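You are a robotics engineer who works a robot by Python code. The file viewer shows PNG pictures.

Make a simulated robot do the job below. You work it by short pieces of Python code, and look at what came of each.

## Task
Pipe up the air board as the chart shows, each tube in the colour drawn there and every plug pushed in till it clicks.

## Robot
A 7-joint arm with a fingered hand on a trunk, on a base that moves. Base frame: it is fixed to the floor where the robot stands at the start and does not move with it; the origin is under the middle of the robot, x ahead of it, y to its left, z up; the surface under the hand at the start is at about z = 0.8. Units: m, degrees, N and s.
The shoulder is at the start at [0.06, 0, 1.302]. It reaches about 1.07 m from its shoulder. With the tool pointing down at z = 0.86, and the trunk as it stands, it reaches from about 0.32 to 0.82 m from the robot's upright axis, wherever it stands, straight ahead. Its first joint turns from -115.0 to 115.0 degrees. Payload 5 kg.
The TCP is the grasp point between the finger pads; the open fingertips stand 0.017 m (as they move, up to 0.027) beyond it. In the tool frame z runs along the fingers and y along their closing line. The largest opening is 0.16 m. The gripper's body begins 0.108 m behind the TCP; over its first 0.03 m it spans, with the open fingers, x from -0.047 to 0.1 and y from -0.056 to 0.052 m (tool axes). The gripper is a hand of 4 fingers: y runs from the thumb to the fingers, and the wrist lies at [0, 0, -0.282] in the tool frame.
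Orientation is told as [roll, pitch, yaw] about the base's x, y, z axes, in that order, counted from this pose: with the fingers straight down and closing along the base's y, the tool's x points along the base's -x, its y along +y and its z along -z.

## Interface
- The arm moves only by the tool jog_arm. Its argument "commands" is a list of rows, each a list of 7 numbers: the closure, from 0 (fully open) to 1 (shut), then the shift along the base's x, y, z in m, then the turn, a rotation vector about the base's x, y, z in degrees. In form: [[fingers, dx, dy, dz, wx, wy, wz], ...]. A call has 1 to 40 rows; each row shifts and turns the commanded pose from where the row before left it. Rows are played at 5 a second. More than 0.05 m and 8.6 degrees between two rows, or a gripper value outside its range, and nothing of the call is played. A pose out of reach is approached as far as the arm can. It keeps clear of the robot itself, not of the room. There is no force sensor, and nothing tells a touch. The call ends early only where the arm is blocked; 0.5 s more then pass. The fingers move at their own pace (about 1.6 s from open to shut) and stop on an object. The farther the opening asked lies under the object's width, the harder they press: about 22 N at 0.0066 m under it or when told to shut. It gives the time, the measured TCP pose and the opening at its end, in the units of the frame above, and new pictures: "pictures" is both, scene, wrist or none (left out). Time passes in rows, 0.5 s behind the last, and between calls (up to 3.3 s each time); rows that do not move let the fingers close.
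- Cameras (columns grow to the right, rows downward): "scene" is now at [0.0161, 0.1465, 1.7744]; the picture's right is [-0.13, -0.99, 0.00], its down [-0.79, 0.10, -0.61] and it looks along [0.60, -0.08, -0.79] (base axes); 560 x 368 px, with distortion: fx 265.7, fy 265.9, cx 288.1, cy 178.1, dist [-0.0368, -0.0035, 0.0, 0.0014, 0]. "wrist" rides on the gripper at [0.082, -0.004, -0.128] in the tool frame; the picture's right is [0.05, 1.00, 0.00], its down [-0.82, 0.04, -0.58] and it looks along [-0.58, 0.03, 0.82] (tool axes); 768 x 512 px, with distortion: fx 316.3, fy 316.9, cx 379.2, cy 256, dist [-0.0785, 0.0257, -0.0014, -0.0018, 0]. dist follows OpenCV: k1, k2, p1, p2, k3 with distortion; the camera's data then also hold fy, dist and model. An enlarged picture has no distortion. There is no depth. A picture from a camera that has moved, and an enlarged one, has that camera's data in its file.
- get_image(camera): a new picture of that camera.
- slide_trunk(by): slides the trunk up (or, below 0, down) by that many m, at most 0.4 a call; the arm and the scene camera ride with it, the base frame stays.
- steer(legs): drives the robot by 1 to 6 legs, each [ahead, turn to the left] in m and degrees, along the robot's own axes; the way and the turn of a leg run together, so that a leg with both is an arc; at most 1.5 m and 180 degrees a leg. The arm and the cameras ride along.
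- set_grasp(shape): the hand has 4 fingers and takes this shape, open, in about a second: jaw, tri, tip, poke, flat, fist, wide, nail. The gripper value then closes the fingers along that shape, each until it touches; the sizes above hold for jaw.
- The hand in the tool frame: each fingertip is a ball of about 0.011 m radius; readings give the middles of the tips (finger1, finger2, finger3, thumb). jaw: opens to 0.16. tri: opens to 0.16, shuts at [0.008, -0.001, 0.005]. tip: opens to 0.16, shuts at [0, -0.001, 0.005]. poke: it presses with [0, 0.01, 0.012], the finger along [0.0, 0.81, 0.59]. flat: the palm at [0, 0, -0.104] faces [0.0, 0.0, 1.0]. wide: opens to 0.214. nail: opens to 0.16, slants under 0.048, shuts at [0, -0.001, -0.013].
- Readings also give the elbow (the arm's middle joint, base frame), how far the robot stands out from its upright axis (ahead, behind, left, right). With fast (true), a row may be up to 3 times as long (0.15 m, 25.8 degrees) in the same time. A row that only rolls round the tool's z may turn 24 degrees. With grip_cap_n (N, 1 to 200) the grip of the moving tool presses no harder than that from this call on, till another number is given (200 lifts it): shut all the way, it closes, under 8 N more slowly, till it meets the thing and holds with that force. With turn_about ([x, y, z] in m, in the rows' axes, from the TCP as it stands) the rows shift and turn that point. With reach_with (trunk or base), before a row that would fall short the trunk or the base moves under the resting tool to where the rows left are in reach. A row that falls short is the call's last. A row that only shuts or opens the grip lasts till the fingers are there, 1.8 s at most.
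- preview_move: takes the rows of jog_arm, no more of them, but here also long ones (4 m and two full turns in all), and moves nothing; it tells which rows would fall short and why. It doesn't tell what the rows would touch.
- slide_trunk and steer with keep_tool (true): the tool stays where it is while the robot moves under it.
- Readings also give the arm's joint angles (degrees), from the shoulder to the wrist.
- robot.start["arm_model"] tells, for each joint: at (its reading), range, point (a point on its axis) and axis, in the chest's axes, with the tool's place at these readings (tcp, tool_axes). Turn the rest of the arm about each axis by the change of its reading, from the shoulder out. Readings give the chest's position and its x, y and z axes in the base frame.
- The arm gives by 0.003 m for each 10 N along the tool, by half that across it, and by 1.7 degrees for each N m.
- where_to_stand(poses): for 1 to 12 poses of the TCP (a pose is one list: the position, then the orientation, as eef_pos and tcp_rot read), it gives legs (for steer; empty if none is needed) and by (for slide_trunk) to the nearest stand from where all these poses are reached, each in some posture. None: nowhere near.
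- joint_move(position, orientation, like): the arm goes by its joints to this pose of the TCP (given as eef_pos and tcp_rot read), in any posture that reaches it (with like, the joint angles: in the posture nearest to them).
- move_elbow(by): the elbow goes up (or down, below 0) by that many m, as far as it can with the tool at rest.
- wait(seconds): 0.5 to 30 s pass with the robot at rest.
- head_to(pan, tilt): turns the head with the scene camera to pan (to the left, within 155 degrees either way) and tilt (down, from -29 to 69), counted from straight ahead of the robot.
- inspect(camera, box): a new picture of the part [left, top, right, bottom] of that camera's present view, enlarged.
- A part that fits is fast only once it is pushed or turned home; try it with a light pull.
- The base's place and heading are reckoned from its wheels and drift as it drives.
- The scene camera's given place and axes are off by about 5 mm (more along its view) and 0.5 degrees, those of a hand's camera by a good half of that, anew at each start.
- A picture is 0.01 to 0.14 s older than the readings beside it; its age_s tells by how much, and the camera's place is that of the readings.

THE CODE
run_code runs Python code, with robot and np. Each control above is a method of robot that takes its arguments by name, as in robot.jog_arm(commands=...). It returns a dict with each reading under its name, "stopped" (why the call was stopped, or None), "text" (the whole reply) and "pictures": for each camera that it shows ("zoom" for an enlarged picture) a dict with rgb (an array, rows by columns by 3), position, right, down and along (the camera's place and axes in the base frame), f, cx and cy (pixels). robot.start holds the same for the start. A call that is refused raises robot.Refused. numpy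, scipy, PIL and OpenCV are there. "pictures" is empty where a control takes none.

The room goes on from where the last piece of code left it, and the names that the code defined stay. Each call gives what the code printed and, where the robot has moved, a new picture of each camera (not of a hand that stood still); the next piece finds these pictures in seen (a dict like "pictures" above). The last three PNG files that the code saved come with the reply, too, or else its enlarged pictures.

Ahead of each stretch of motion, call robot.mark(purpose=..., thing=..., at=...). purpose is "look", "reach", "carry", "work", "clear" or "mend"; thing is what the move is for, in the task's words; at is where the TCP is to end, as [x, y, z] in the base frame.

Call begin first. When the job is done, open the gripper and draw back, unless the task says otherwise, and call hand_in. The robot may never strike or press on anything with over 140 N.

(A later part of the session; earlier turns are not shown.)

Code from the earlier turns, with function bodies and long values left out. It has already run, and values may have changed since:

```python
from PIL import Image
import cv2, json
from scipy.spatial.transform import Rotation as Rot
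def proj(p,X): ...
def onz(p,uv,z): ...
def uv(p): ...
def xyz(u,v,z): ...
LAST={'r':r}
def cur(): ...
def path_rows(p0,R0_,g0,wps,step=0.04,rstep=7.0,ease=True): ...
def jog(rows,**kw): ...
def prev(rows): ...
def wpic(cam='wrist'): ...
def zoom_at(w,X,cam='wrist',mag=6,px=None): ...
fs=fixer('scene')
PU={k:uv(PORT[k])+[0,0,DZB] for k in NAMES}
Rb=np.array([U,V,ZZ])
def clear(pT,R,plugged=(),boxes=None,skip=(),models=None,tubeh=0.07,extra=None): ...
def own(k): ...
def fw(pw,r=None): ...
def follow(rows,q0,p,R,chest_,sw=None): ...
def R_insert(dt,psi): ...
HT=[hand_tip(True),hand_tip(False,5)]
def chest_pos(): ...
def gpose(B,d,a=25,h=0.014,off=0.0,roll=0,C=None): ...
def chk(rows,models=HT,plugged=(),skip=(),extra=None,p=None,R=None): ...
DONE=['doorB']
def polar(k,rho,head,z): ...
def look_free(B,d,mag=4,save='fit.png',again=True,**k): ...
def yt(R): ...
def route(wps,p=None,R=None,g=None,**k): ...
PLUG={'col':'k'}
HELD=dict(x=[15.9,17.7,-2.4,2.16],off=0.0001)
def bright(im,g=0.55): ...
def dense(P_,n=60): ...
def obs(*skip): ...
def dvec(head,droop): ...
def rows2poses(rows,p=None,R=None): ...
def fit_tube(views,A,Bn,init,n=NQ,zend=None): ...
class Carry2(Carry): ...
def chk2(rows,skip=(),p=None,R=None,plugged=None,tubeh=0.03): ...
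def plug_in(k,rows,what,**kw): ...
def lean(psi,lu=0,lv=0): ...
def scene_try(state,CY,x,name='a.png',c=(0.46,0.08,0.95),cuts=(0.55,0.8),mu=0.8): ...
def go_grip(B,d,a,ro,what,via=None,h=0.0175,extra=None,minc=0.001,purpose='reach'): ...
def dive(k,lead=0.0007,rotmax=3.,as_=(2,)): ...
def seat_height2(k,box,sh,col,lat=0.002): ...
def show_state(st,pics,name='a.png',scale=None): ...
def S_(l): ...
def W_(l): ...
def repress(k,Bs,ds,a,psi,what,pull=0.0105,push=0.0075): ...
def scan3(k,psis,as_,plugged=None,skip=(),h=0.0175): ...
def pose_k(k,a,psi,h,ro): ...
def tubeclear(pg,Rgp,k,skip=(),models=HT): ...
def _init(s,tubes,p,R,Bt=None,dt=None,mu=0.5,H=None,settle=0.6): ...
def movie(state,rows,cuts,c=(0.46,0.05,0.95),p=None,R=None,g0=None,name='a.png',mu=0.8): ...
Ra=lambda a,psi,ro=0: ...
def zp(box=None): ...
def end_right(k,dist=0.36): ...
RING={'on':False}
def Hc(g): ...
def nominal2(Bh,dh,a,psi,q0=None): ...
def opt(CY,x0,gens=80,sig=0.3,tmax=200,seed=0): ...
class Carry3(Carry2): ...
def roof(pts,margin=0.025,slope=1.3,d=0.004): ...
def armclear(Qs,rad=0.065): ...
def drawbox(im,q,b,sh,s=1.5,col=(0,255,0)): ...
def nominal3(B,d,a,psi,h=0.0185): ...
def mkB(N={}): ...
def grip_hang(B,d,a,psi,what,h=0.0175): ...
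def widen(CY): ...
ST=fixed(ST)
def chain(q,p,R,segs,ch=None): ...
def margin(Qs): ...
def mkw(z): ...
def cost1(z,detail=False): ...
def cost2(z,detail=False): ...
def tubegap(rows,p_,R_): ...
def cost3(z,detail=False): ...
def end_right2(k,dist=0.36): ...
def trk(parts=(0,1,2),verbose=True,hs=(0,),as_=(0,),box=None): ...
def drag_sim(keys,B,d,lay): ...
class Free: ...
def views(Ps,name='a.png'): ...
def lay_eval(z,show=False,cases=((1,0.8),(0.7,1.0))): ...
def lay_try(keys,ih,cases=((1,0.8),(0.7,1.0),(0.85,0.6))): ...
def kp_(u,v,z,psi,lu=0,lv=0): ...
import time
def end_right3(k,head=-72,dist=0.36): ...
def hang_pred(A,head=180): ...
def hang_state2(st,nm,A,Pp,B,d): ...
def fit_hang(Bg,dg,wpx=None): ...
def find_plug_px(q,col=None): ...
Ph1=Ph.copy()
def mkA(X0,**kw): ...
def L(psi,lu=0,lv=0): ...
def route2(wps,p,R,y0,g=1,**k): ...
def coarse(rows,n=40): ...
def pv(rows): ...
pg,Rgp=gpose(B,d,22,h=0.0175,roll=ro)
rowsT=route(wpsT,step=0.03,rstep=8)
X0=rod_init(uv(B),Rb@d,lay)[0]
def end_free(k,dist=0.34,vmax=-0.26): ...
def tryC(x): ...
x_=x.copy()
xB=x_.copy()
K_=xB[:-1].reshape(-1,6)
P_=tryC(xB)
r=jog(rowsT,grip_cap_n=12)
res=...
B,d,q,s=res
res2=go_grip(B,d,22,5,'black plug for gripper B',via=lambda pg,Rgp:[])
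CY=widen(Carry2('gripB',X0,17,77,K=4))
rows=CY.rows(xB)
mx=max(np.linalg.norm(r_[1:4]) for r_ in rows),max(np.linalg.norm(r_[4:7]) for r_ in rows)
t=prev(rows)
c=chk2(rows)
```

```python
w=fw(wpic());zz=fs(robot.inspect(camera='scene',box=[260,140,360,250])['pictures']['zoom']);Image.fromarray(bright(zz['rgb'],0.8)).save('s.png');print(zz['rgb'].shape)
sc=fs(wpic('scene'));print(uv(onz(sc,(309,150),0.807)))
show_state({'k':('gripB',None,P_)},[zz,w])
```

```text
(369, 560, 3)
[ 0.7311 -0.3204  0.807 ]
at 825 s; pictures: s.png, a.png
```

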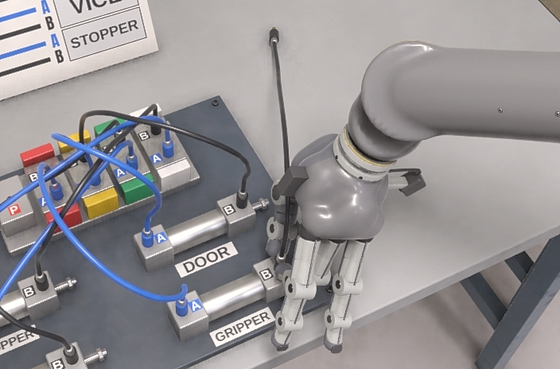

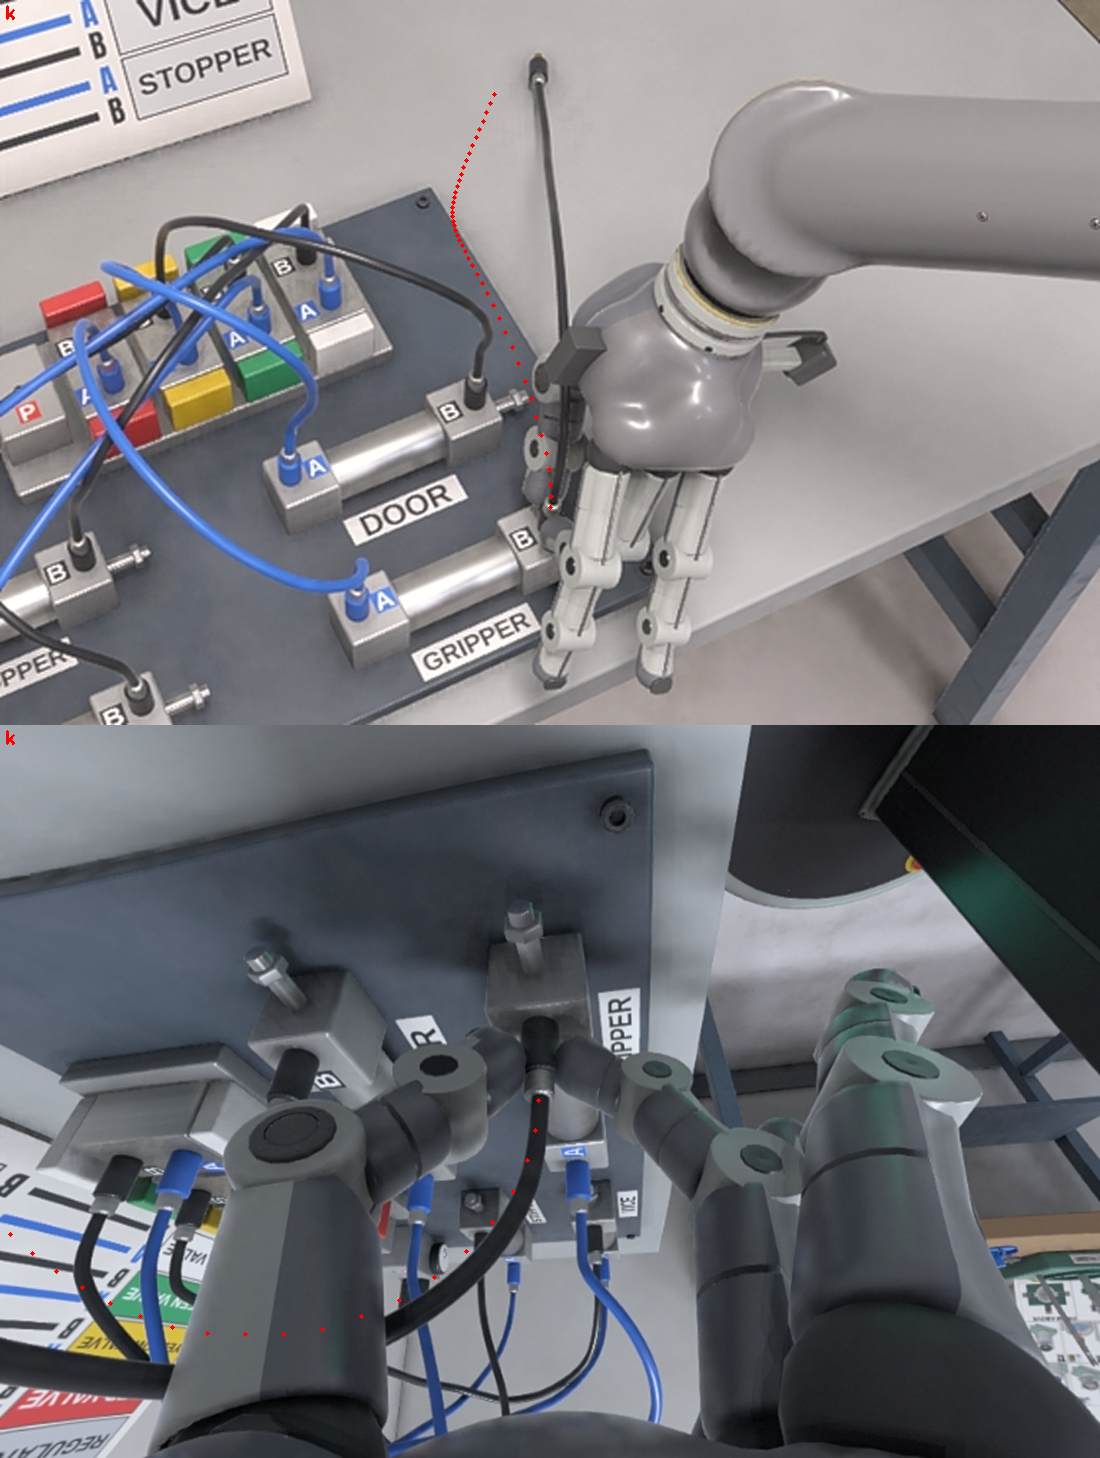

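```python
sS=1100/zz['rgb'].shape[1]
init=dense(P_,60);init[:,1]-=0.04*np.sin(np.linspace(0,np.pi,60))
Qf=fit_tube([(zz,S_([(553,495),(560,450),(565,400),(563,320),(558,250),(550,170),(541,95)])),(w,W_([(535,1140),(520,1200),(490,1250),(445,1295),(395,1322),(165,1378),(80,1372),(5,1352)]))],'gripB',None,init,zend=0.808)
print(Qf.round(3))
p,R=cur();k='gripB';RING['on']=True
Xt=Qf[10];tg=Qf[11]-Qf[9];hd=np.degrees(np.arctan2(tg[1],tg[0]));print(hd,np.degrees(np.arctan2(-tg[2],np.hypot(*tg[:2]))))
Rh=lean(hd+180,-22*np.cos(np.radians(hd)),-22*np.sin(np.radians(hd)));ph=xyz(*Xt)+0.028*Rh[:,2];print(uv(ph))
wps=[(xyz(0.366,-0.155,0.89),lean(77,3,20),0.8),(xyz(0.365,-0.2,0.95),lean(85,0,16),0.7),(xyz(0.43,-0.235,1.015),lean(112,-8,12),0.6),(ph-0.095*Rh[:,2],lean(hd+172,-18,10),0.6)]
rowsX=[[0.86,0,0,-0.004,0,0,0]]+route(wps,p=p+[0,0,-0.004],R=R,g=0.86,step=0.03)
t=prev(rowsX);chk2(rowsX);chk(rowsX,extra=obs());chk(rowsX,extra=dense(Qf,100)[8:]);RING['on']=False
```

```text
fit cost 4.6
[[ 0.375 -0.125  0.881]
 [ 0.377 -0.127  0.906]
 [ 0.386 -0.134  0.929]
 [ 0.402 -0.143  0.946]
 [ 0.423 -0.154  0.956]
 [ 0.446 -0.166  0.958]
 [ 0.468 -0.177  0.953]
 [ 0.49  -0.188  0.945]
 [ 0.51  -0.199  0.935]
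 [ 0.53  -0.21   0.923]
 [ 0.55  -0.22   0.911]
 [ 0.569 -0.231  0.898]
 [ 0.589 -0.242  0.885]
 [ 0.608 -0.252  0.872]
 [ 0.627 -0.263  0.859]
 [ 0.647 -0.274  0.847]
 [ 0.666 -0.284  0.834]
 [ 0.686 -0.294  0.821]
 [ 0.705 -0.305  0.808]]
-28.784715493645677 29.340943202088145
[ 0.5409 -0.2154  0.8847]
15 rows: every row is in reach
fingertips at the last pose, as now bent (base frame): [[0.61, -0.151, 0.969], [0.611, -0.057, 0.973], [0.559, -0.125, 0.988], [0.621, -0.029, 0.974]]
 rigid 0 8 28 53 79 104 125 136 143 144 144 145 146 135 127 ('thumb', 'plug gripB')
0 9 34 63 85 88 92 97 102 106 111 117 125 135 131 ('thumb', 'gripB')
0 9 16 27 37 44 50 56 61 60 58 55 52 50 48 ('thumb', 'gripB')
at 825 s; pictures: scene, wrist
```

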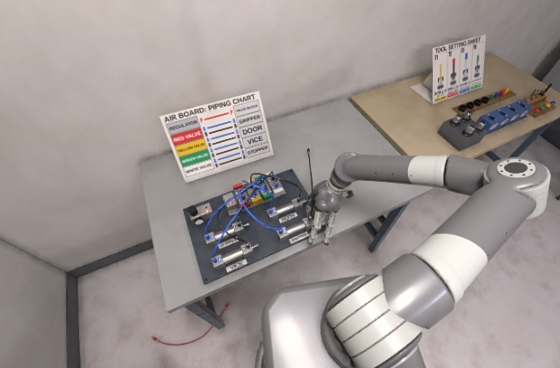

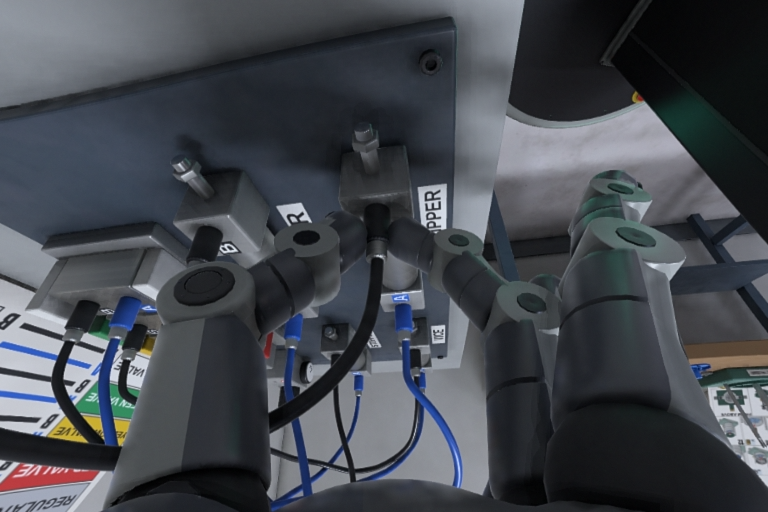

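```python
robot.mark(purpose='reach',thing='free length of the black tube, to swing its other plug to the front',at=list(map(float,ph)))
r=jog(rowsX,grip_cap_n=12)
w=fw(wpic());zz=fs(robot.inspect(camera='scene',box=[260,140,360,250])['pictures']['zoom']);show_state({'k':('gripB',None,Qf)},[zz,w])
q=fw(zoom_at(w,xyz(*PU['gripB'])+[0,0,0.008],mag=6));Image.fromarray(bright(q['rgb'],0.7)).save('z.png')
```

```text
t 827.9 stop None uvz [ 0.5732 -0.2338  0.9761] rot [2.7, -20.6, 160.6] open 0.0643 q [30.5, 84.1, 71.7, 52.9, 157.5, -119.7, -10.7] chest [-0.0745, 0.0003, 1.275]
at 828 s; pictures: scene, wrist, a.png, z.png
```

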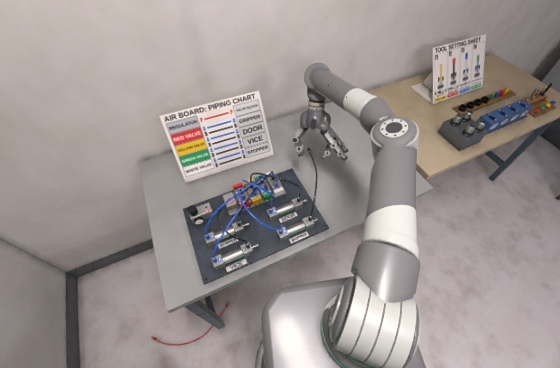

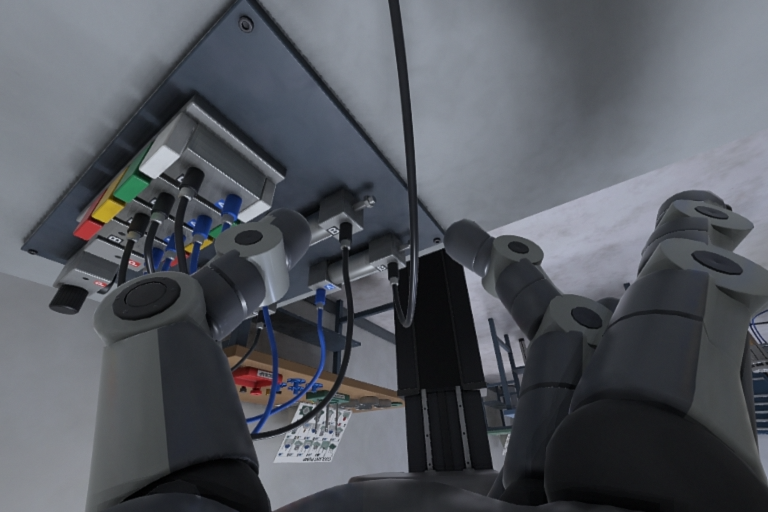

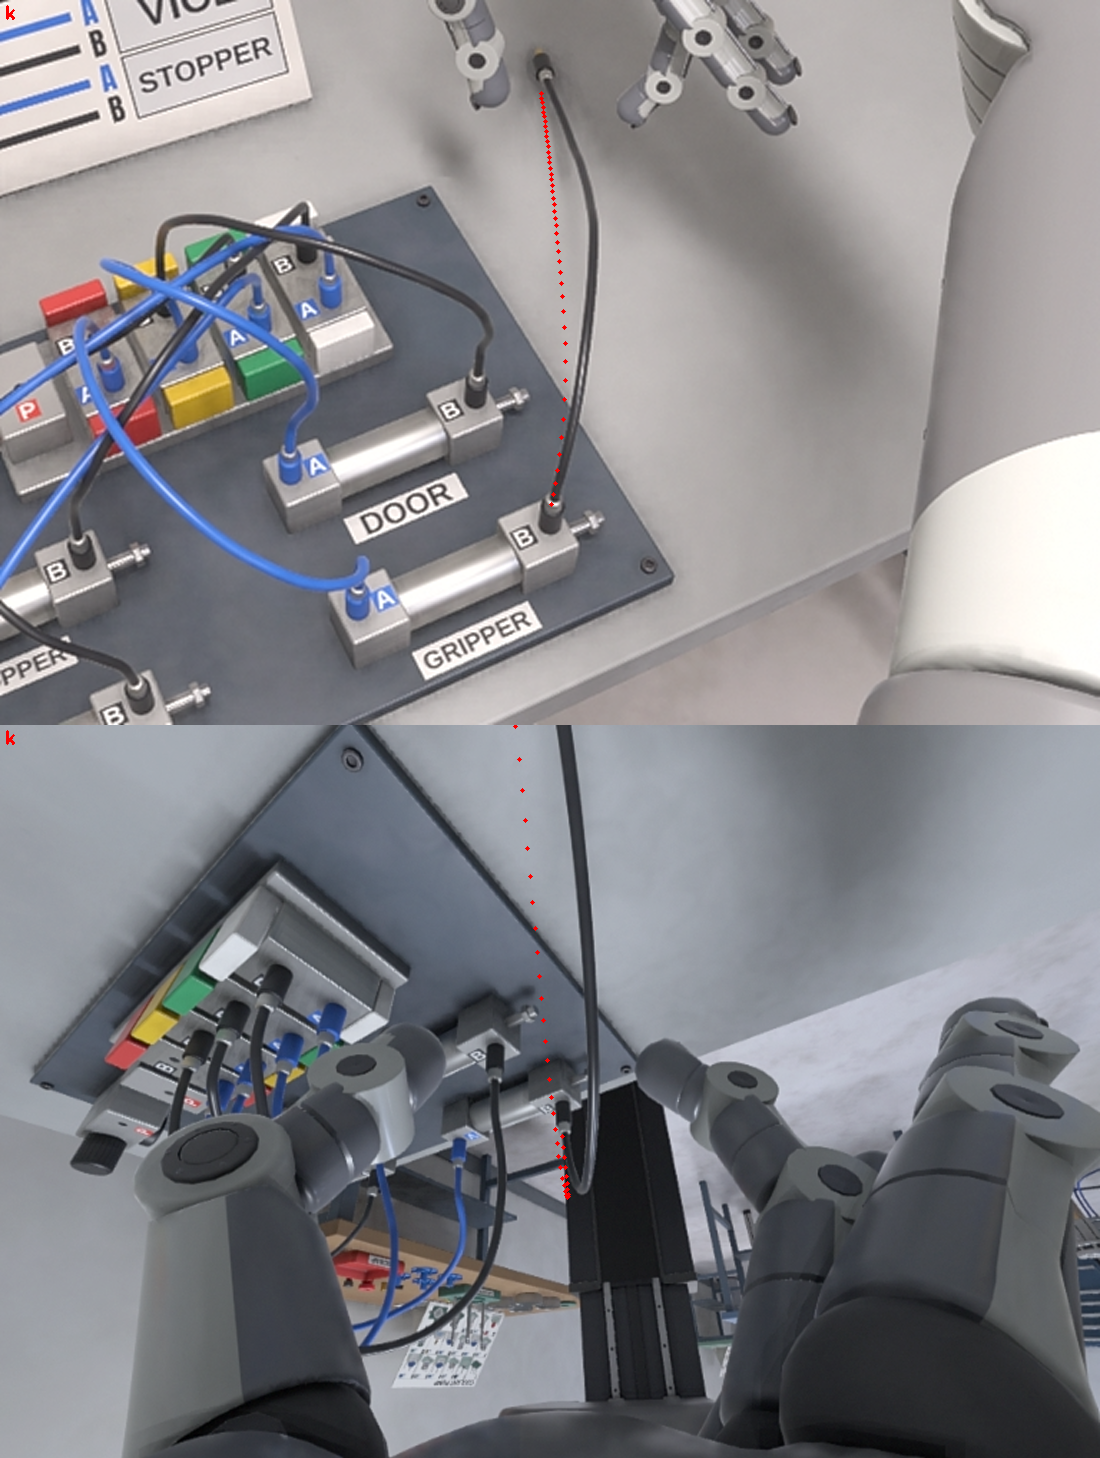

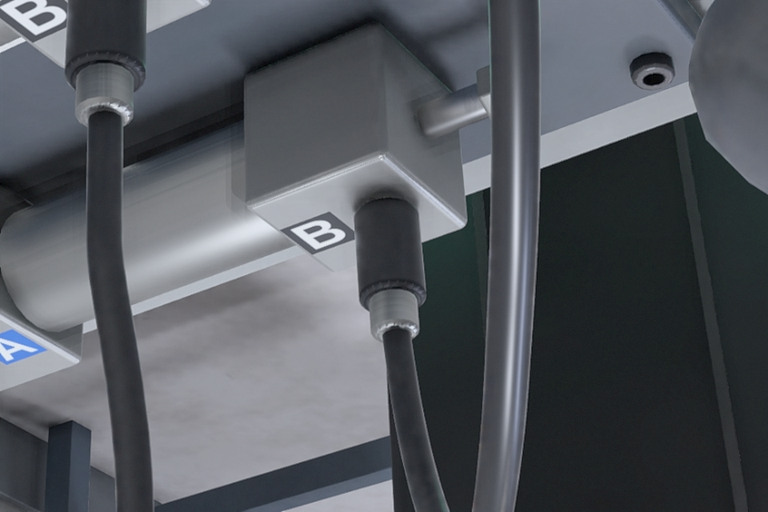

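```python
Qf=fit_tube([(zz,S_([(558,485),(575,420),(588,340),(595,260),(590,190),(575,140),(555,100)])),(w,W_([(568,1150),(575,1180),(590,1170),(594,1080),(590,980),(584,880),(574,790),(565,730)]))],'gripB',None,Qf,zend=0.808)
print(Qf[6:14].round(3))
ims=[]
for kk in ('whtB','grnB','yelB','whtA','grnA','doorB'):
    q=zoom_at(w,xyz(*PU[kk])+[0,0,0.006],mag=6);c=proj(fw(q),xyz(*PU[kk])+[0,0,0.006]);im=bright(q['rgb'],0.7);ims.append(cv2.getRectSubPix(im,(400,340),(float(c[0]),float(c[1]))));cv2.putText(ims[-1],kk,(5,20),0,0.7,(255,255,0),2)
Image.fromarray(np.vstack([np.hstack(ims[:3]),np.hstack(ims[3:])])).save('z.png')
```

```text
fit cost 4.6
[[ 0.461 -0.194  0.959]
 [ 0.482 -0.207  0.953]
 [ 0.503 -0.219  0.944]
 [ 0.523 -0.23   0.933]
 [ 0.542 -0.241  0.92 ]
 [ 0.561 -0.251  0.906]
 [ 0.579 -0.261  0.892]
 [ 0.599 -0.27   0.877]]
at 828 s; pictures: z.png
```

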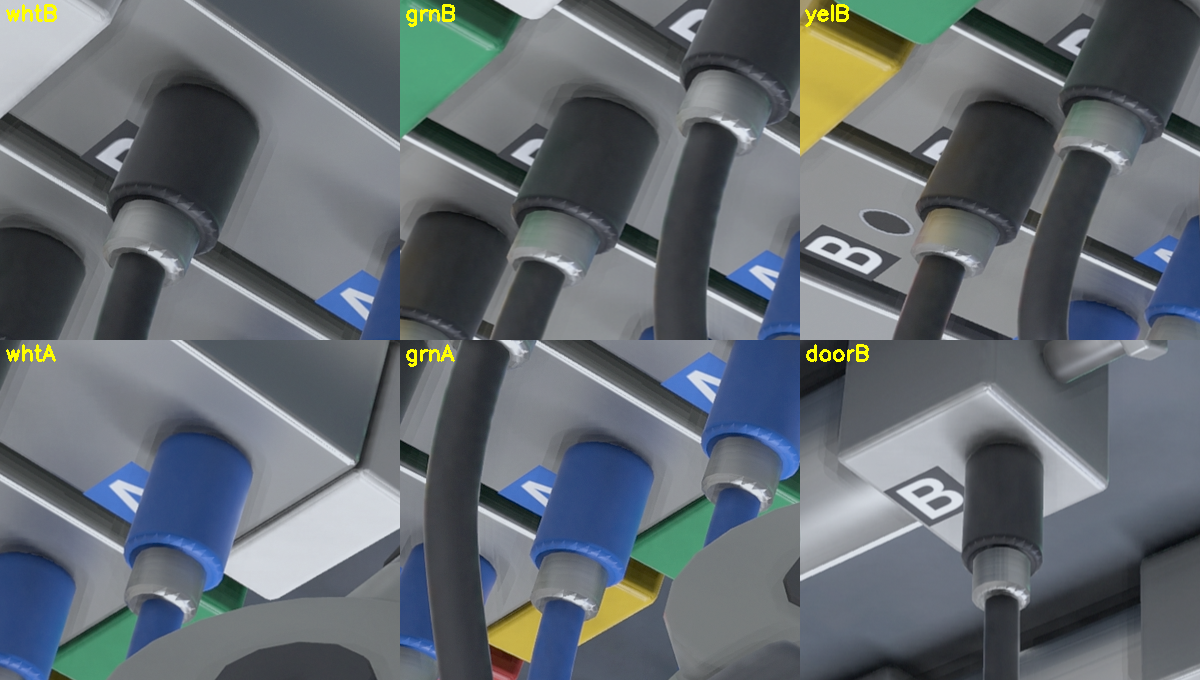

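```python
RING['on']=True;p,R=cur();k='gripB'
Xt=Qf[10];tg=Qf[11]-Qf[9];hd=np.degrees(np.arctan2(tg[1],tg[0]))
Rh=lean(hd+178,-21*np.cos(np.radians(hd)),-21*np.sin(np.radians(hd)));ph=xyz(*Xt)+0.028*Rh[:,2];print(uv(ph),hd)
rowsH=route([(ph-0.04*Rh[:,2],Rh,0.6),(ph,Rh,0.6)],step=0.025)+[[1,0,0,0,0,0,0]]
wpsS=[(polar(k,0.195,-50,0.965),lean(132,-8,10),1),(polar(k,0.195,-85,0.97),lean(97,-3,10),1),(polar(k,0.19,-120,0.935),lean(62,-6,8),1),(polar(k,0.165,-153,0.875),lean(28,-5,3),1),(xyz(0.232,-0.127,0.815),lean(0,3,0),1)]
rowsS=route(wpsS,p=ph,R=Rh,g=1,step=0.03)
wpsD=[(xyz(0.232,-0.127,0.74),lean(0,13,0),0.55),(xyz(0.235,-0.127,0.62),lean(0,20,0),0.55)]
rowsD=[[0.8,0,0,0,0,0,0],[0.6,0,0,0,0,0,0]]+route(wpsD,p=wpsS[-1][0],R=wpsS[-1][1],g=0.6,step=0.03)
Bh=xyz(0.267,-0.135,0.495);dh=dvec(0,89)
ro=min(np.arange(-180,180,0.5),key=lambda ro:abs((yt(gpose(Bh,dh,26,roll=ro)[1])[1]-18+180)%360-180));pgh,Rgh=gpose(Bh,dh,26,h=0.019,roll=ro)
rowsG=path_rows(wpsD[-1][0],wpsD[-1][1],0.55,[(pgh,Rgh,0.86)])
pre=rowsH+rowsS+rowsD+rowsG;pv(pre);chk2(pre);chk(rowsH+rowsS,extra=obs())
Qs=follow(pre,LAST['r']['joint angles'],p,R,chest_pos());print(Qs[::5].round(0),Qs[-1].round(0));q_h=Qs[-1][:7]
RING['on']=False
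Bt0=Rgh.T@(Bh-pgh);dt0=Rgh.T@dh
for psi in range(-175,-119,5):
    Ri=R_insert(dt0,0);Rk=Rb.T@Rot.from_rotvec([0,0,psi],degrees=True).as_matrix()@Rb@Ri;o=[]
    for hz in (0,0.023):
        pk=xyz(*PU['redB'])+[0,0,hz]-Rk@Bt0;c=clear(uv(pk),Rk,DONE,skip=own('redB'),models=HT[:1],tubeh=0.03);o.append((round(c[0]*1e3),c[1:],tuple(tubeclear(pk,Rk,'redB',models=HT[:1]))))
    print(psi,[(a,c,round(b[0]*1e3),b[1]) for a,c,b in o])
print(own('redB'))
```

```text
[ 0.5331 -0.2361  0.8938] -29.08853313149073
43 would fall short: row 38, 39, 40 (row 38: the arm would meet the robot's body; short by 0.009 m and 0.0 degrees; another posture of the arm reaches the last pose; with reach_with the robot looks for a place from which the rows are in reach)
 rigid 129 121 100 77 66 74 88 116 138 149 151 153 153 154 154 149 142 133 123 116 110 104 99 92 85 78 72 55 43 43 43 37 35 36 39 46 55 62 61 59 57 69 74 ('f3', 'table')
134 123 103 81 70 70 83 109 125 136 146 148 149 151 153 148 140 131 121 112 105 98 93 87 80 75 64 44 34 ('f3', 'table')
[[  32.   85.   72.   54.  156. -119.  -13.    1.]
 [  37.   90.   72.   62.  147. -111.  -18.    1.]
 [  57.   79.   74.   86.  142.  -95.    1.    1.]
 [  73.   70.   69.  105.  140.  -81.   28.    1.]
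 [  78.   60.   58.  124.  129.  -63.   63.    1.]
 [  63.   57.   42.  139.   95.  -42.  129.    1.]
 [  63.   70.   42.  143.   71.  -52.  172.    1.]
 [  81.   98.   31.  134.   35.  -58.  171.    1.]
 [  84.  113.   26.  114.   17.  -47.  168.    1.]] [ 85. 119.  25. 104.   9. -40. 167.   1.]
-175 [(-5, ('f1', 'bcap'), -7, 'grnB'), (8, ('f1', 'bcap'), -8, 'grnB')]
-170 [(-7, ('f3', 'plug grnB'), -7, 'grnB'), (12, ('f1', 'bcap'), -6, 'grnB')]
-165 [(-8, ('f3', 'plug grnB'), 0, 'grnB'), (15, ('f3', 'plug grnB'), -4, 'grnB')]
-160 [(-4, ('f3', 'plug grnB'), 7, 'grnB'), (16, ('f3', 'plug grnB'), 3, 'grnB')]
-155 [(3, ('f2', 'bcap'), 14, 'grnB'), (19, ('f3', 'plug grnB'), 11, 'grnB')]
-150 [(2, ('f2', 'bcap'), 21, 'grnB'), (20, ('thumb', 'plug redA'), 19, 'grnB')]
-145 [(1, ('f2', 'bcap'), 28, 'gripA'), (19, ('thumb', 'plug redA'), 21, 'gripA')]
-140 [(0, ('f2', 'bcap'), 25, 'gripA'), (18, ('thumb', 'plug redA'), 19, 'gripA')]
-135 [(0, ('f2', 'bcap'), 23, 'gripA'), (17, ('thumb', 'plug redA'), 18, 'gripA')]
-130 [(-1, ('f2', 'bcap'), 21, 'gripA'), (15, ('thumb', 'plug redA'), 17, 'gripA')]
-125 [(-2, ('f2', 'bcap'), 18, 'gripA'), (14, ('thumb', 'plug redA'), 15, 'gripA')]
-120 [(-2, ('f2', 'bcap'), 16, 'gripA'), (13, ('thumb', 'plug redA'), 14, 'gripA')]
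[('thumb', 'valves'), ('thumb', 'fcap'), ('f2', 'valves'), ('f2', 'fcap')]
at 828 s; pictures: scene, wrist
```

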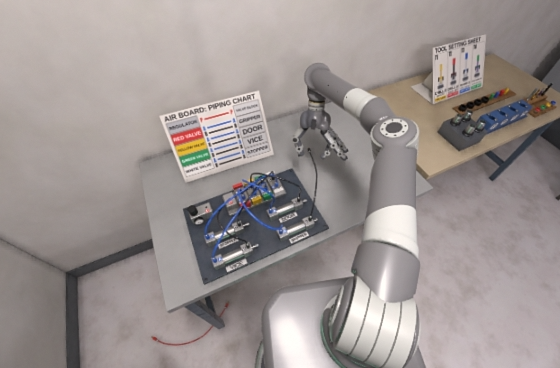

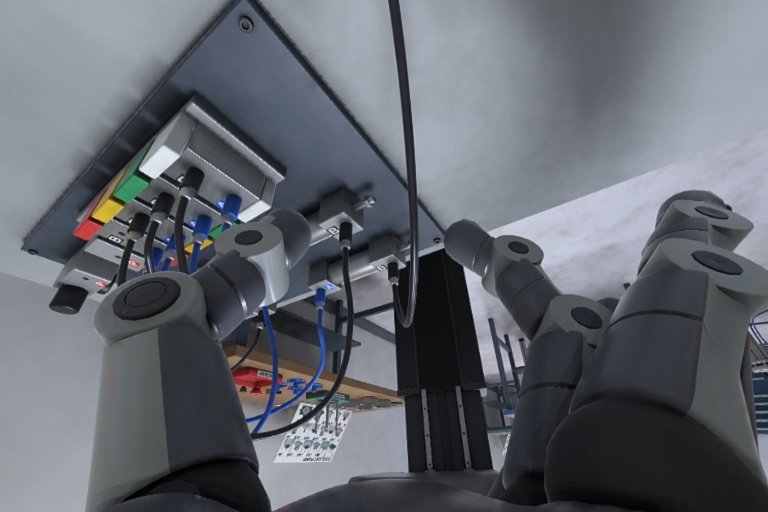

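```python
def hangpose(Bh,dh,a,psi,h):
    ro=min(np.arange(-180,180,0.5),key=lambda ro:abs((yt(gpose(Bh,dh,a,roll=ro)[1])[1]-18-psi+180)%360-180));return gpose(Bh,dh,a,h=h,roll=ro)
def tl(psi,t): return lean(psi,t*np.cos(np.radians(psi)),t*np.sin(np.radians(psi)))
RING['on']=True
for ps0,ps1 in ((20,30),(25,45),(30,60),(30,75)):
    wpsS=[(polar(k,0.195,-50,0.965),lean(132,-8,10),1),(polar(k,0.195,-85,0.97),lean(100,-3,10),1),(polar(k,0.19,-120,0.935),lean(70,-6,8),1),(polar(k,0.17,-150,0.875),lean(45,-4,4),1),(xyz(0.225,-0.135,0.815),tl(ps0,3),1)]
    rowsS=route(wpsS,p=ph,R=Rh,g=1,step=0.03)
    wpsD=[(xyz(0.228,-0.135,0.74),tl(ps0+3,13),0.55),(xyz(0.24,-0.14,0.62),tl(0.3*ps0+0.7*ps1,21),0.55)]
    rowsD=[[0.8,0,0,0,0,0,0],[0.6,0,0,0,0,0,0]]+route(wpsD,p=wpsS[-1][0],R=wpsS[-1][1],g=0.6,step=0.03)
    pgh,Rgh=hangpose(Bh,dh,26,ps1,0.019);rowsG=path_rows(wpsD[-1][0],wpsD[-1][1],0.55,[(pgh,Rgh,0.86)])
    pre=rowsH+rowsS+rowsD+rowsG;print(ps0,ps1);pv(pre);chk2(pre[20:],p=Rb.T@rows2poses(pre[:20],p,R)[-1][0],R=Rb.T@rows2poses(pre[:20],p,R)[-1][1])
    Qs=follow(pre,LAST['r']['joint angles'],p,R,chest_pos());print(Qs[-1].round(0),Qs[:,6].max());armclear(Qs[-12:])
RING['on']=False
```

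```text
20 30
40 every row is in reach
 rigid 96 88 79 71 64 60 60 54 52 48 47 46 49 50 49 49 50 54 66 77 ('thumb', 'table')
[ 77. 113.  26.  98.  26. -19. 124.   1.] 146.85994179701495
 arm 186 189 188 171 152 134 118 110 101 87 80 78 | elbow [-0.03 -0.34  1.09] wrist [ 0.16 -0.2   0.77]
25 45
40 every row is in reach
 rigid 97 90 81 71 62 58 58 51 48 44 41 39 41 44 42 41 43 51 63 60 ('thumb', 'table')
[ 66. 108.  23.  95.  34.  -8. 108.   1.] 141.363672488919
 arm 186 190 187 169 147 127 109 100 89 71 62 58 | elbow [ 0.04 -0.35  1.12] wrist [ 0.18 -0.22  0.77]
30 60
40 every row is in reach
 rigid 97 90 81 70 60 55 55 48 44 39 35 32 34 37 34 33 35 47 41 36 ('thumb', 'table')
[ 52. 104.  16.  91.  42.   5.  94.   1.] 135.89060173649884
 arm 187 192 186 165 141 119 97 87 74 51 38 32 | elbow [ 0.12 -0.34  1.15] wrist [ 0.21 -0.24  0.77]
30 75
41 every row is in reach
 rigid 97 90 81 70 60 55 55 48 45 40 36 33 30 36 32 28 27 28 30 14 6 ('palm', 'table')
[ 38. 101.   9.  87.  41.  16.  89.   1.] 136.0737287273723
 arm 191 189 170 147 124 104 84 75 58 29 10 1 | elbow [ 0.2  -0.3   1.16] wrist [ 0.24 -0.26  0.77]
at 828 s; pictures: scene, wrist
```

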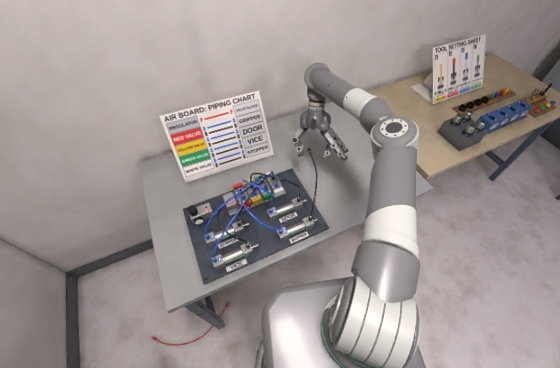

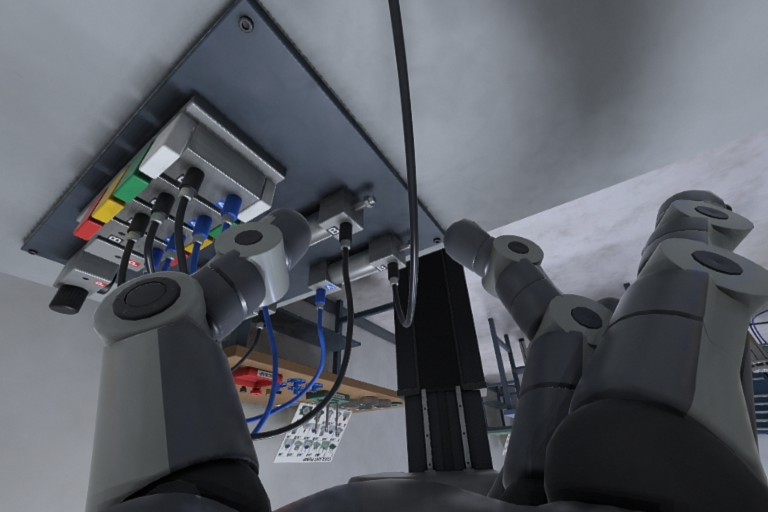

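```python
ps0,ps1=20,32
wpsS=[(polar(k,0.195,-50,0.965),lean(132,-8,10),1),(polar(k,0.195,-85,0.97),lean(100,-3,10),1),(polar(k,0.19,-120,0.935),lean(68,-6,8),1),(polar(k,0.17,-152,0.875),lean(40,-4,4),1),(xyz(0.228,-0.13,0.815),tl(ps0,3),1)]
rowsS=route(wpsS,p=ph,R=Rh,g=1,step=0.03)
wpsD=[(xyz(0.23,-0.132,0.74),tl(ps0+3,13),0.55),(xyz(0.238,-0.14,0.62),tl(30,21),0.55)]
rowsD=[[0.8,0,0,0,0,0,0],[0.6,0,0,0,0,0,0]]+route(wpsD,p=wpsS[-1][0],R=wpsS[-1][1],g=0.6,step=0.03)
pgh,Rgh=hangpose(Bh,dh,26,ps1,0.019);rowsG=path_rows(wpsD[-1][0],wpsD[-1][1],0.55,[(pgh,Rgh,0.86)]);pre=rowsH+rowsS+rowsD+rowsG
q_h=follow(pre,LAST['r']['joint angles'],p,R,chest_pos())[-1][:7]
Bt0=Rgh.T@(Bh-pgh);dt0=Rgh.T@dh
PhB=Ph1+[0,-0.122,0];PhB[:,1]+=np.linspace(0,0.013,len(PhB))
ST1,X0=hang_state2(ST,'gripB','gripB',PhB,Bh,dh)
def mkB(X0,**kw):
    CY=widen(Carry3('redB',X0,38,208,K=8,port='gripB',psir=(205,210),wsoft=3.,soft=obs(),**kw));CY.roof=roof(obs(),margin=0.033);CY.until=28;CY.wcross=0
    CY.gates=[(31,np.array([0.645,0.085,0.96]),0.02),(34,np.array([0.625,0.076,0.91]),0.01)];return CY
CY=mkB(X0,Bt=Bt0,dt=dt0,p=pgh,R=Rgh,q0=q_h)
keys=[(0.20,-0.19,0.65,10,15,40),(0.21,-0.25,0.82,15,22,55),(0.31,-0.28,0.97,5,15,80),(0.47,-0.22,1.07,-15,0,115),(0.59,-0.10,1.09,-15,-15,155),(0.655,0.02,1.05,0,-20,188),(0.655,0.08,0.98,5,-15,203),(0.63,0.08,0.915,3,-6,208)]
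t0=time.time();x=opt(CY,CY.line(keys),gens=120,tmax=240);print(time.time()-t0);xR=x.copy()
```

```text
40 24.07 31.73 s 0.56 | 80 17.16 17.65 s 0.34 | 120 16.18 16.41 s 0.26 | {'rate': 0.0, 'len': 9.9, 'joints': 0.0, 'rigid': 0.0, 'soft': 0.0, 'hinge': 5.3, 'other': 1.0, 'hand': 0.0, 'cross': 0.0, 'end': 0.0, 'psi': 0.0}
hinge -1 -1 -2 -2 -3 -3 -3 -4 -4 -4 -4 -3 -2 -1 0 1 2 3 3 3 3 3 3 3 3 3 3 3 3 3 3 3 3 3 4 5 6 6 6 6 6 6
other 1 2 2 2 2 2 1 1 1 1 1 1 0 0 -1 -1 -1 0 0 1 1 2 2 2 2 2 2 2 1 1 1 1 1 1 1 2 2 2 1 1 1 1
rigid 68 59 55 46 43 41 30 19 33 48 50 50 50 50 50 50 50 50 50 50 50 50 50 50 50 50 50 50 50 50 50 50 50 30 25 19 16 11
soft 35 35 35 35 35 35 35 35 35 35 35 35 35 35 35 35 35 35 35 35 35 35 35 35 35 35 35 35 35 35 35 31 24 18 14 12 11 11
tube-hand 8 8 7 4 3 4 5 8 11 13 13 15 19 26 28 28 28 28 28 27 27 27 27 27 27 27 27 27 27 27 28 28 28 27 27 28 28 28
tube-tube 50 50 50 50 50 50 50 50 50 50 50 50 42 38 48 50 50 50 50 50 50 50 50 50 50 50 43 34 26 21 17 15 12 10 5 4 4 3 9 9 9 9
q min [-22.  37.   0.  42. -53. -14.  48.] max [ 73. 108.  32. 106.  29. 105. 124.] end [-22.  78.  14.  42. -53. 105.  48.] psi 205 length 1.05 end [ 0.375 -0.125  0.849]
[[  0.22  -0.2    0.64   7.99   8.52  48.47]
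 [  0.23  -0.24   0.79  10.75  16.32  74.09]
 [  0.32  -0.23   0.92   2.71  12.71  94.86]
 [  0.45  -0.18   0.99 -12.29  -1.33 115.53]
 [  0.55  -0.1    1.01 -11.39 -22.   138.36]
 [  0.62  -0.02   1.     3.77 -31.35 164.93]
 [  0.65   0.05   0.98  15.02 -34.89 189.16]
 [  0.63   0.07   0.93  21.67 -20.24 201.18]]
roof [0, 0, 0, 0, 0, 0, 0, 0, 0, 0, 0, 0, 0, 0, 0, 0, 0, 0, 0, 0, 0, 0, 0, 0, 0, 0, 0, 0]
cost 16.2
169.8759925365448
at 828 s; pictures: a.png
```

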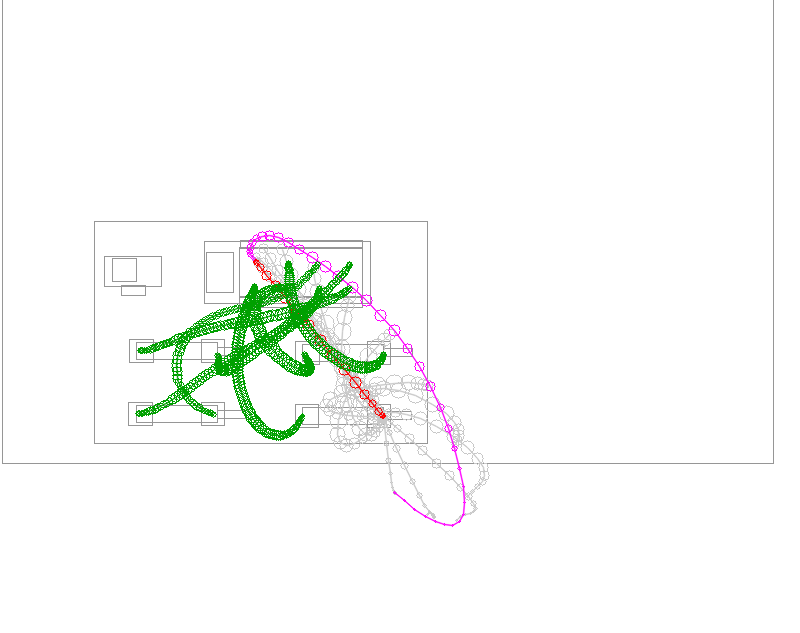

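```python
S=scene_try(ST1,CY,xR,c=(0.5,0.0,0.95),cuts=(0.55,0.8));rowsR=CY.rows(xR)
pv(pre+rowsR)
print([uv(Rb.T@(p_-0.282*R_[:,2])).round(2).tolist() for p_,R_ in rows2poses(rowsR,pgh,Rgh)[20::2]])
```

```text
hinge 0 -1 -1 -2 -2 -3 -3 -3 -3 -3 -3 -3 -2 -2 -1 0 1 2 3 3 3 4 3 3 3 3 3 2 3 3 3 3 4 4 5 6 7 7 7 7 8 7 8 7
 other 1 2 2 3 3 3 3 3 2 2 2 1 1 0 -1 -2 -3 -4 -4 -4 -4 -3 -3 -3 -2 -1 -1 0 1 1 2 2 3 3 3 2 2 2 2 2 2 2 2 2
 tension dN 0 0 1 1 1 1 1 1 1 1 1 1 1 1 1 1 2 2 2 3 3 3 4 4 4 4 4 4 4 5 5 5 5 5 5 5 5 5 5 5 5 5 5 5
79 every row is in reach
[[0.53, -0.13, 1.31], [0.55, -0.1, 1.31], [0.58, -0.07, 1.3], [0.59, -0.04, 1.29], [0.59, -0.01, 1.28], [0.61, -0.0, 1.26], [0.64, 0.01, 1.23], [0.68, 0.05, 1.21], [0.72, 0.11, 1.17]]
at 828 s; pictures: scene, wrist, a.png
```

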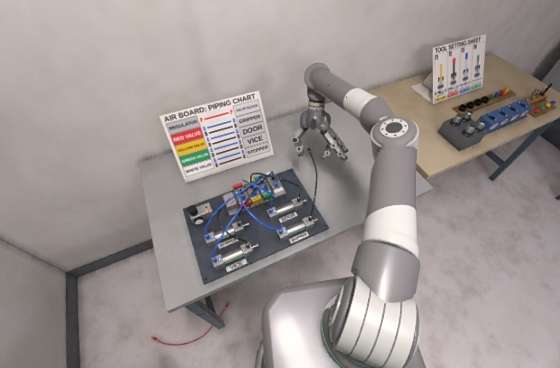

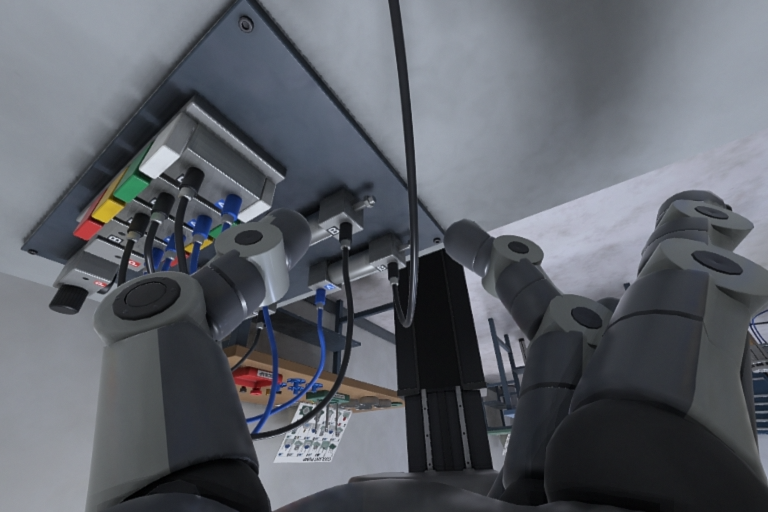

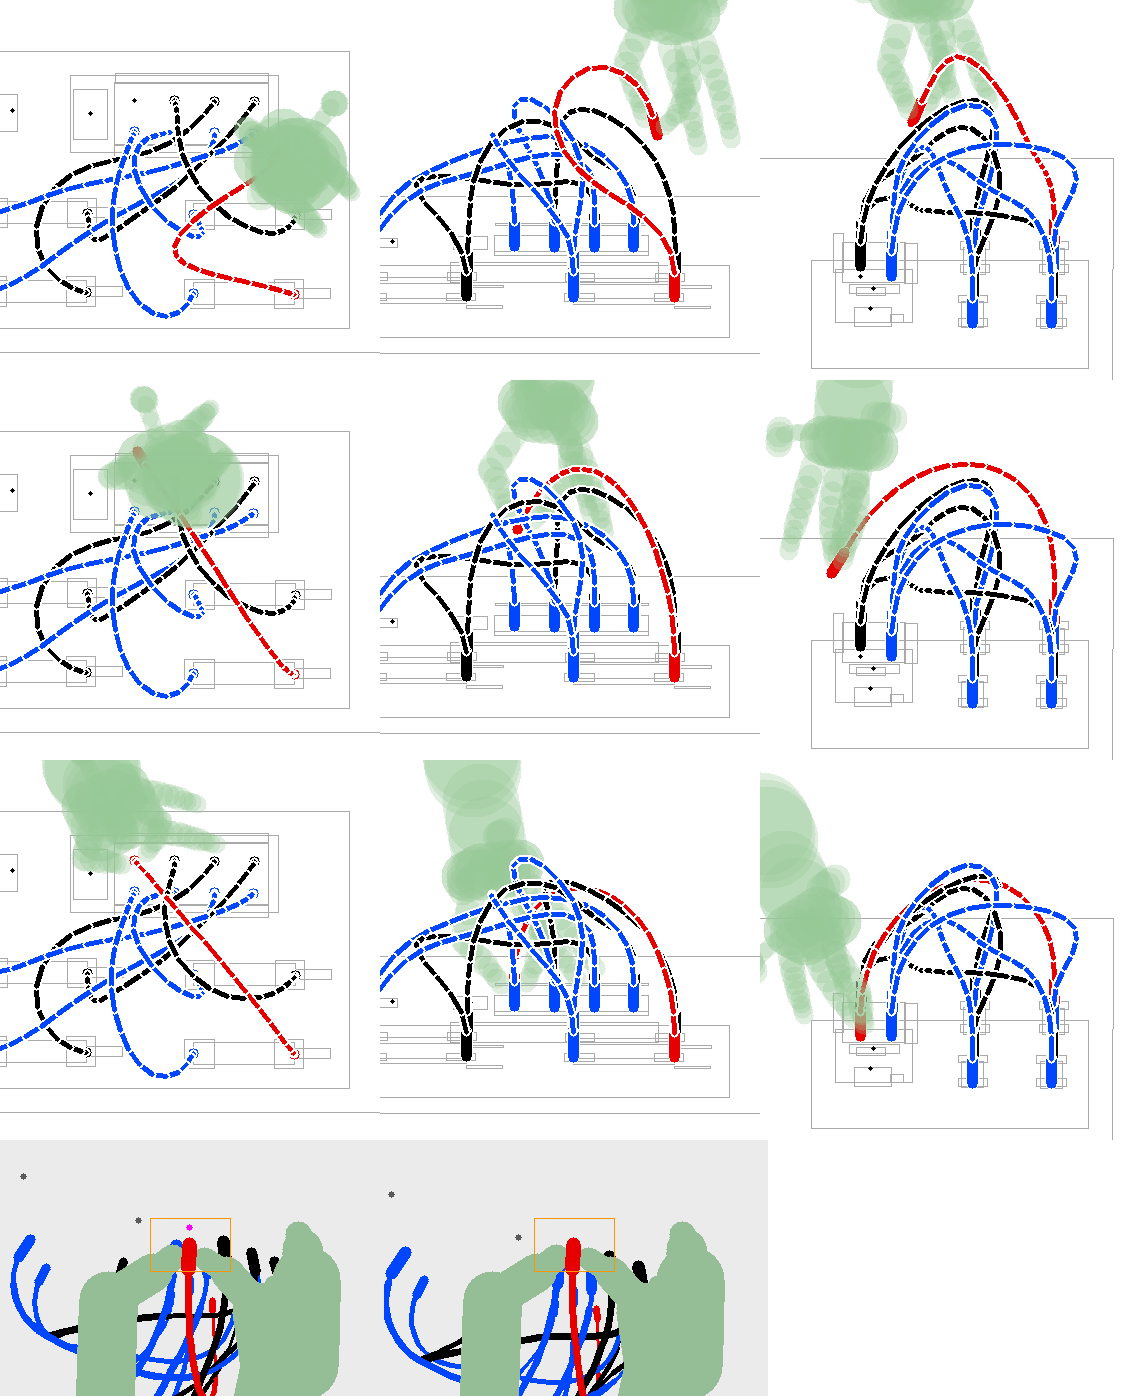

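```python
robot.mark(purpose='reach',thing='free length of the black tube, to swing its other plug to the front',at=list(map(float,ph)))
r=jog(rowsH,grip_cap_n=10)
```

```text
t 832.3 stop None uvz [ 0.5346 -0.235   0.8948] rot [1.0, -20.8, 166.8] open 0.0001 q [36.6, 90.2, 71.9, 62.3, 146.4, -111.1, -17.7] chest [-0.0749, 0.0002, 1.2746]
at 832 s; pictures: scene, wrist
```

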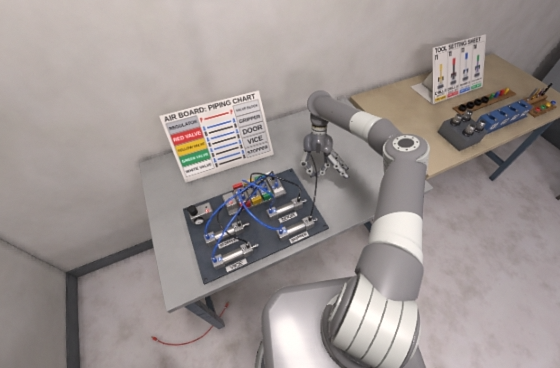

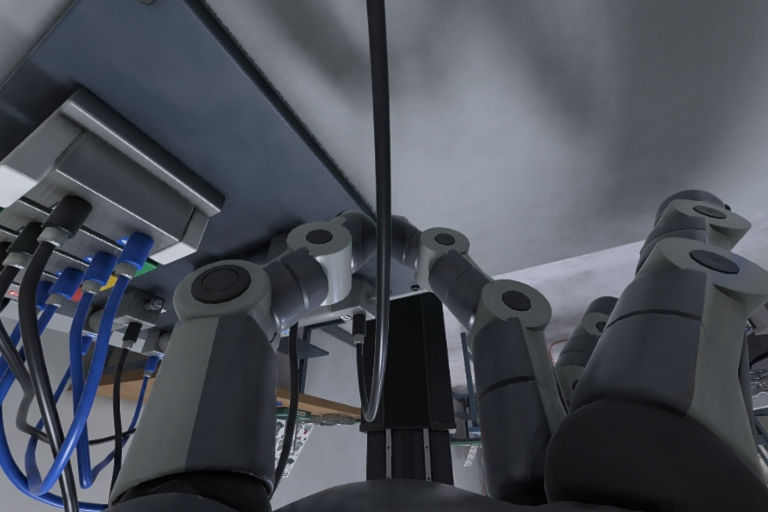

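```python
rowsS=route(wpsS,g=1,step=0.028);t=prev(rowsS)
robot.mark(purpose='carry',thing='free end of the black tube over the front edge, to hang for an end-on grip',at=list(map(float,wpsS[-1][0])))
if 'every row' in t: r=jog(rowsS,grip_cap_n=10)
```

```text
22 rows: every row is in reach
fingertips at the last pose, as now bent (base frame): [[0.155, 0.024, 0.828], [0.251, -0.049, 0.81], [0.204, 0.059, 0.829], [0.263, -0.064, 0.812]]
t 837.2 stop None uvz [ 0.2264 -0.1307  0.8186] rot [-0.3, -2.5, 38.1] open 0.0001 q [67.8, 72.3, 45.3, 143.3, 74.6, -56.2, 147.1] chest [-0.076, 0.0009, 1.2756]
at 837 s; pictures: scene, wrist
```

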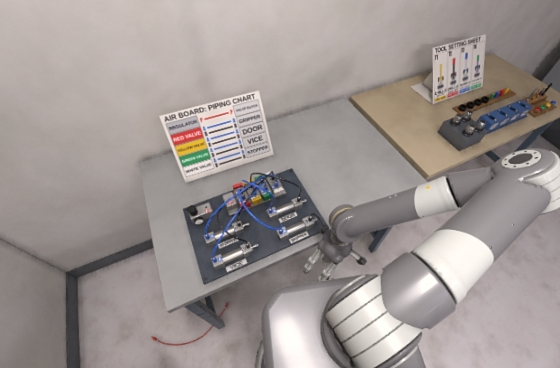

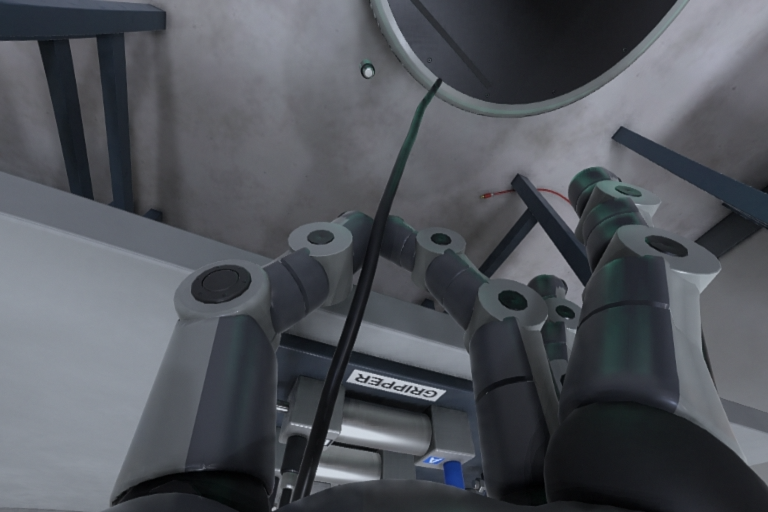

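```python
w=fw(wpic());Image.fromarray(w['rgb']).save('w.png')
robot.mark(purpose='reach',thing='hanging black plug for red valve B',at=list(map(float,pgh)))
wpsD=[(xyz(0.23,-0.132,0.74),tl(23,13),0.5),(xyz(0.234,-0.14,0.62),tl(30,21),0.5)]
rowsD=[[0.8,0,0,0,0,0,0],[0.6,0,0,0,0,0,0]]+route(wpsD,g=0.6,step=0.03)
t=prev(rowsD+path_rows(wpsD[-1][0],wpsD[-1][1],0.55,[(pgh,Rgh,0.86)]));RING['on']=True;c=chk2(rowsD);RING['on']=False
if 'every row' in t and c>0.01: r=jog(rowsD,grip_cap_n=10)
```

```text
14 rows: every row is in reach
fingertips at the last pose, as now bent (base frame): [[0.204, -0.006, 0.498], [0.289, -0.043, 0.509], [0.239, 0.034, 0.525], [0.302, -0.054, 0.511]]
 rigid 59 54 50 46 44 43 47 51 52 53 ('thumb', 'table')
t 844.5 stop None uvz [ 0.233  -0.1406  0.616 ] rot [0.0, -21.3, 48.1] open 0.079 q [80.9, 100.3, 27.6, 117.7, 33.6, -30.7, 125.3] chest [-0.0756, 0.0005, 1.2756]
at 845 s; pictures: scene, wrist, w.png
```

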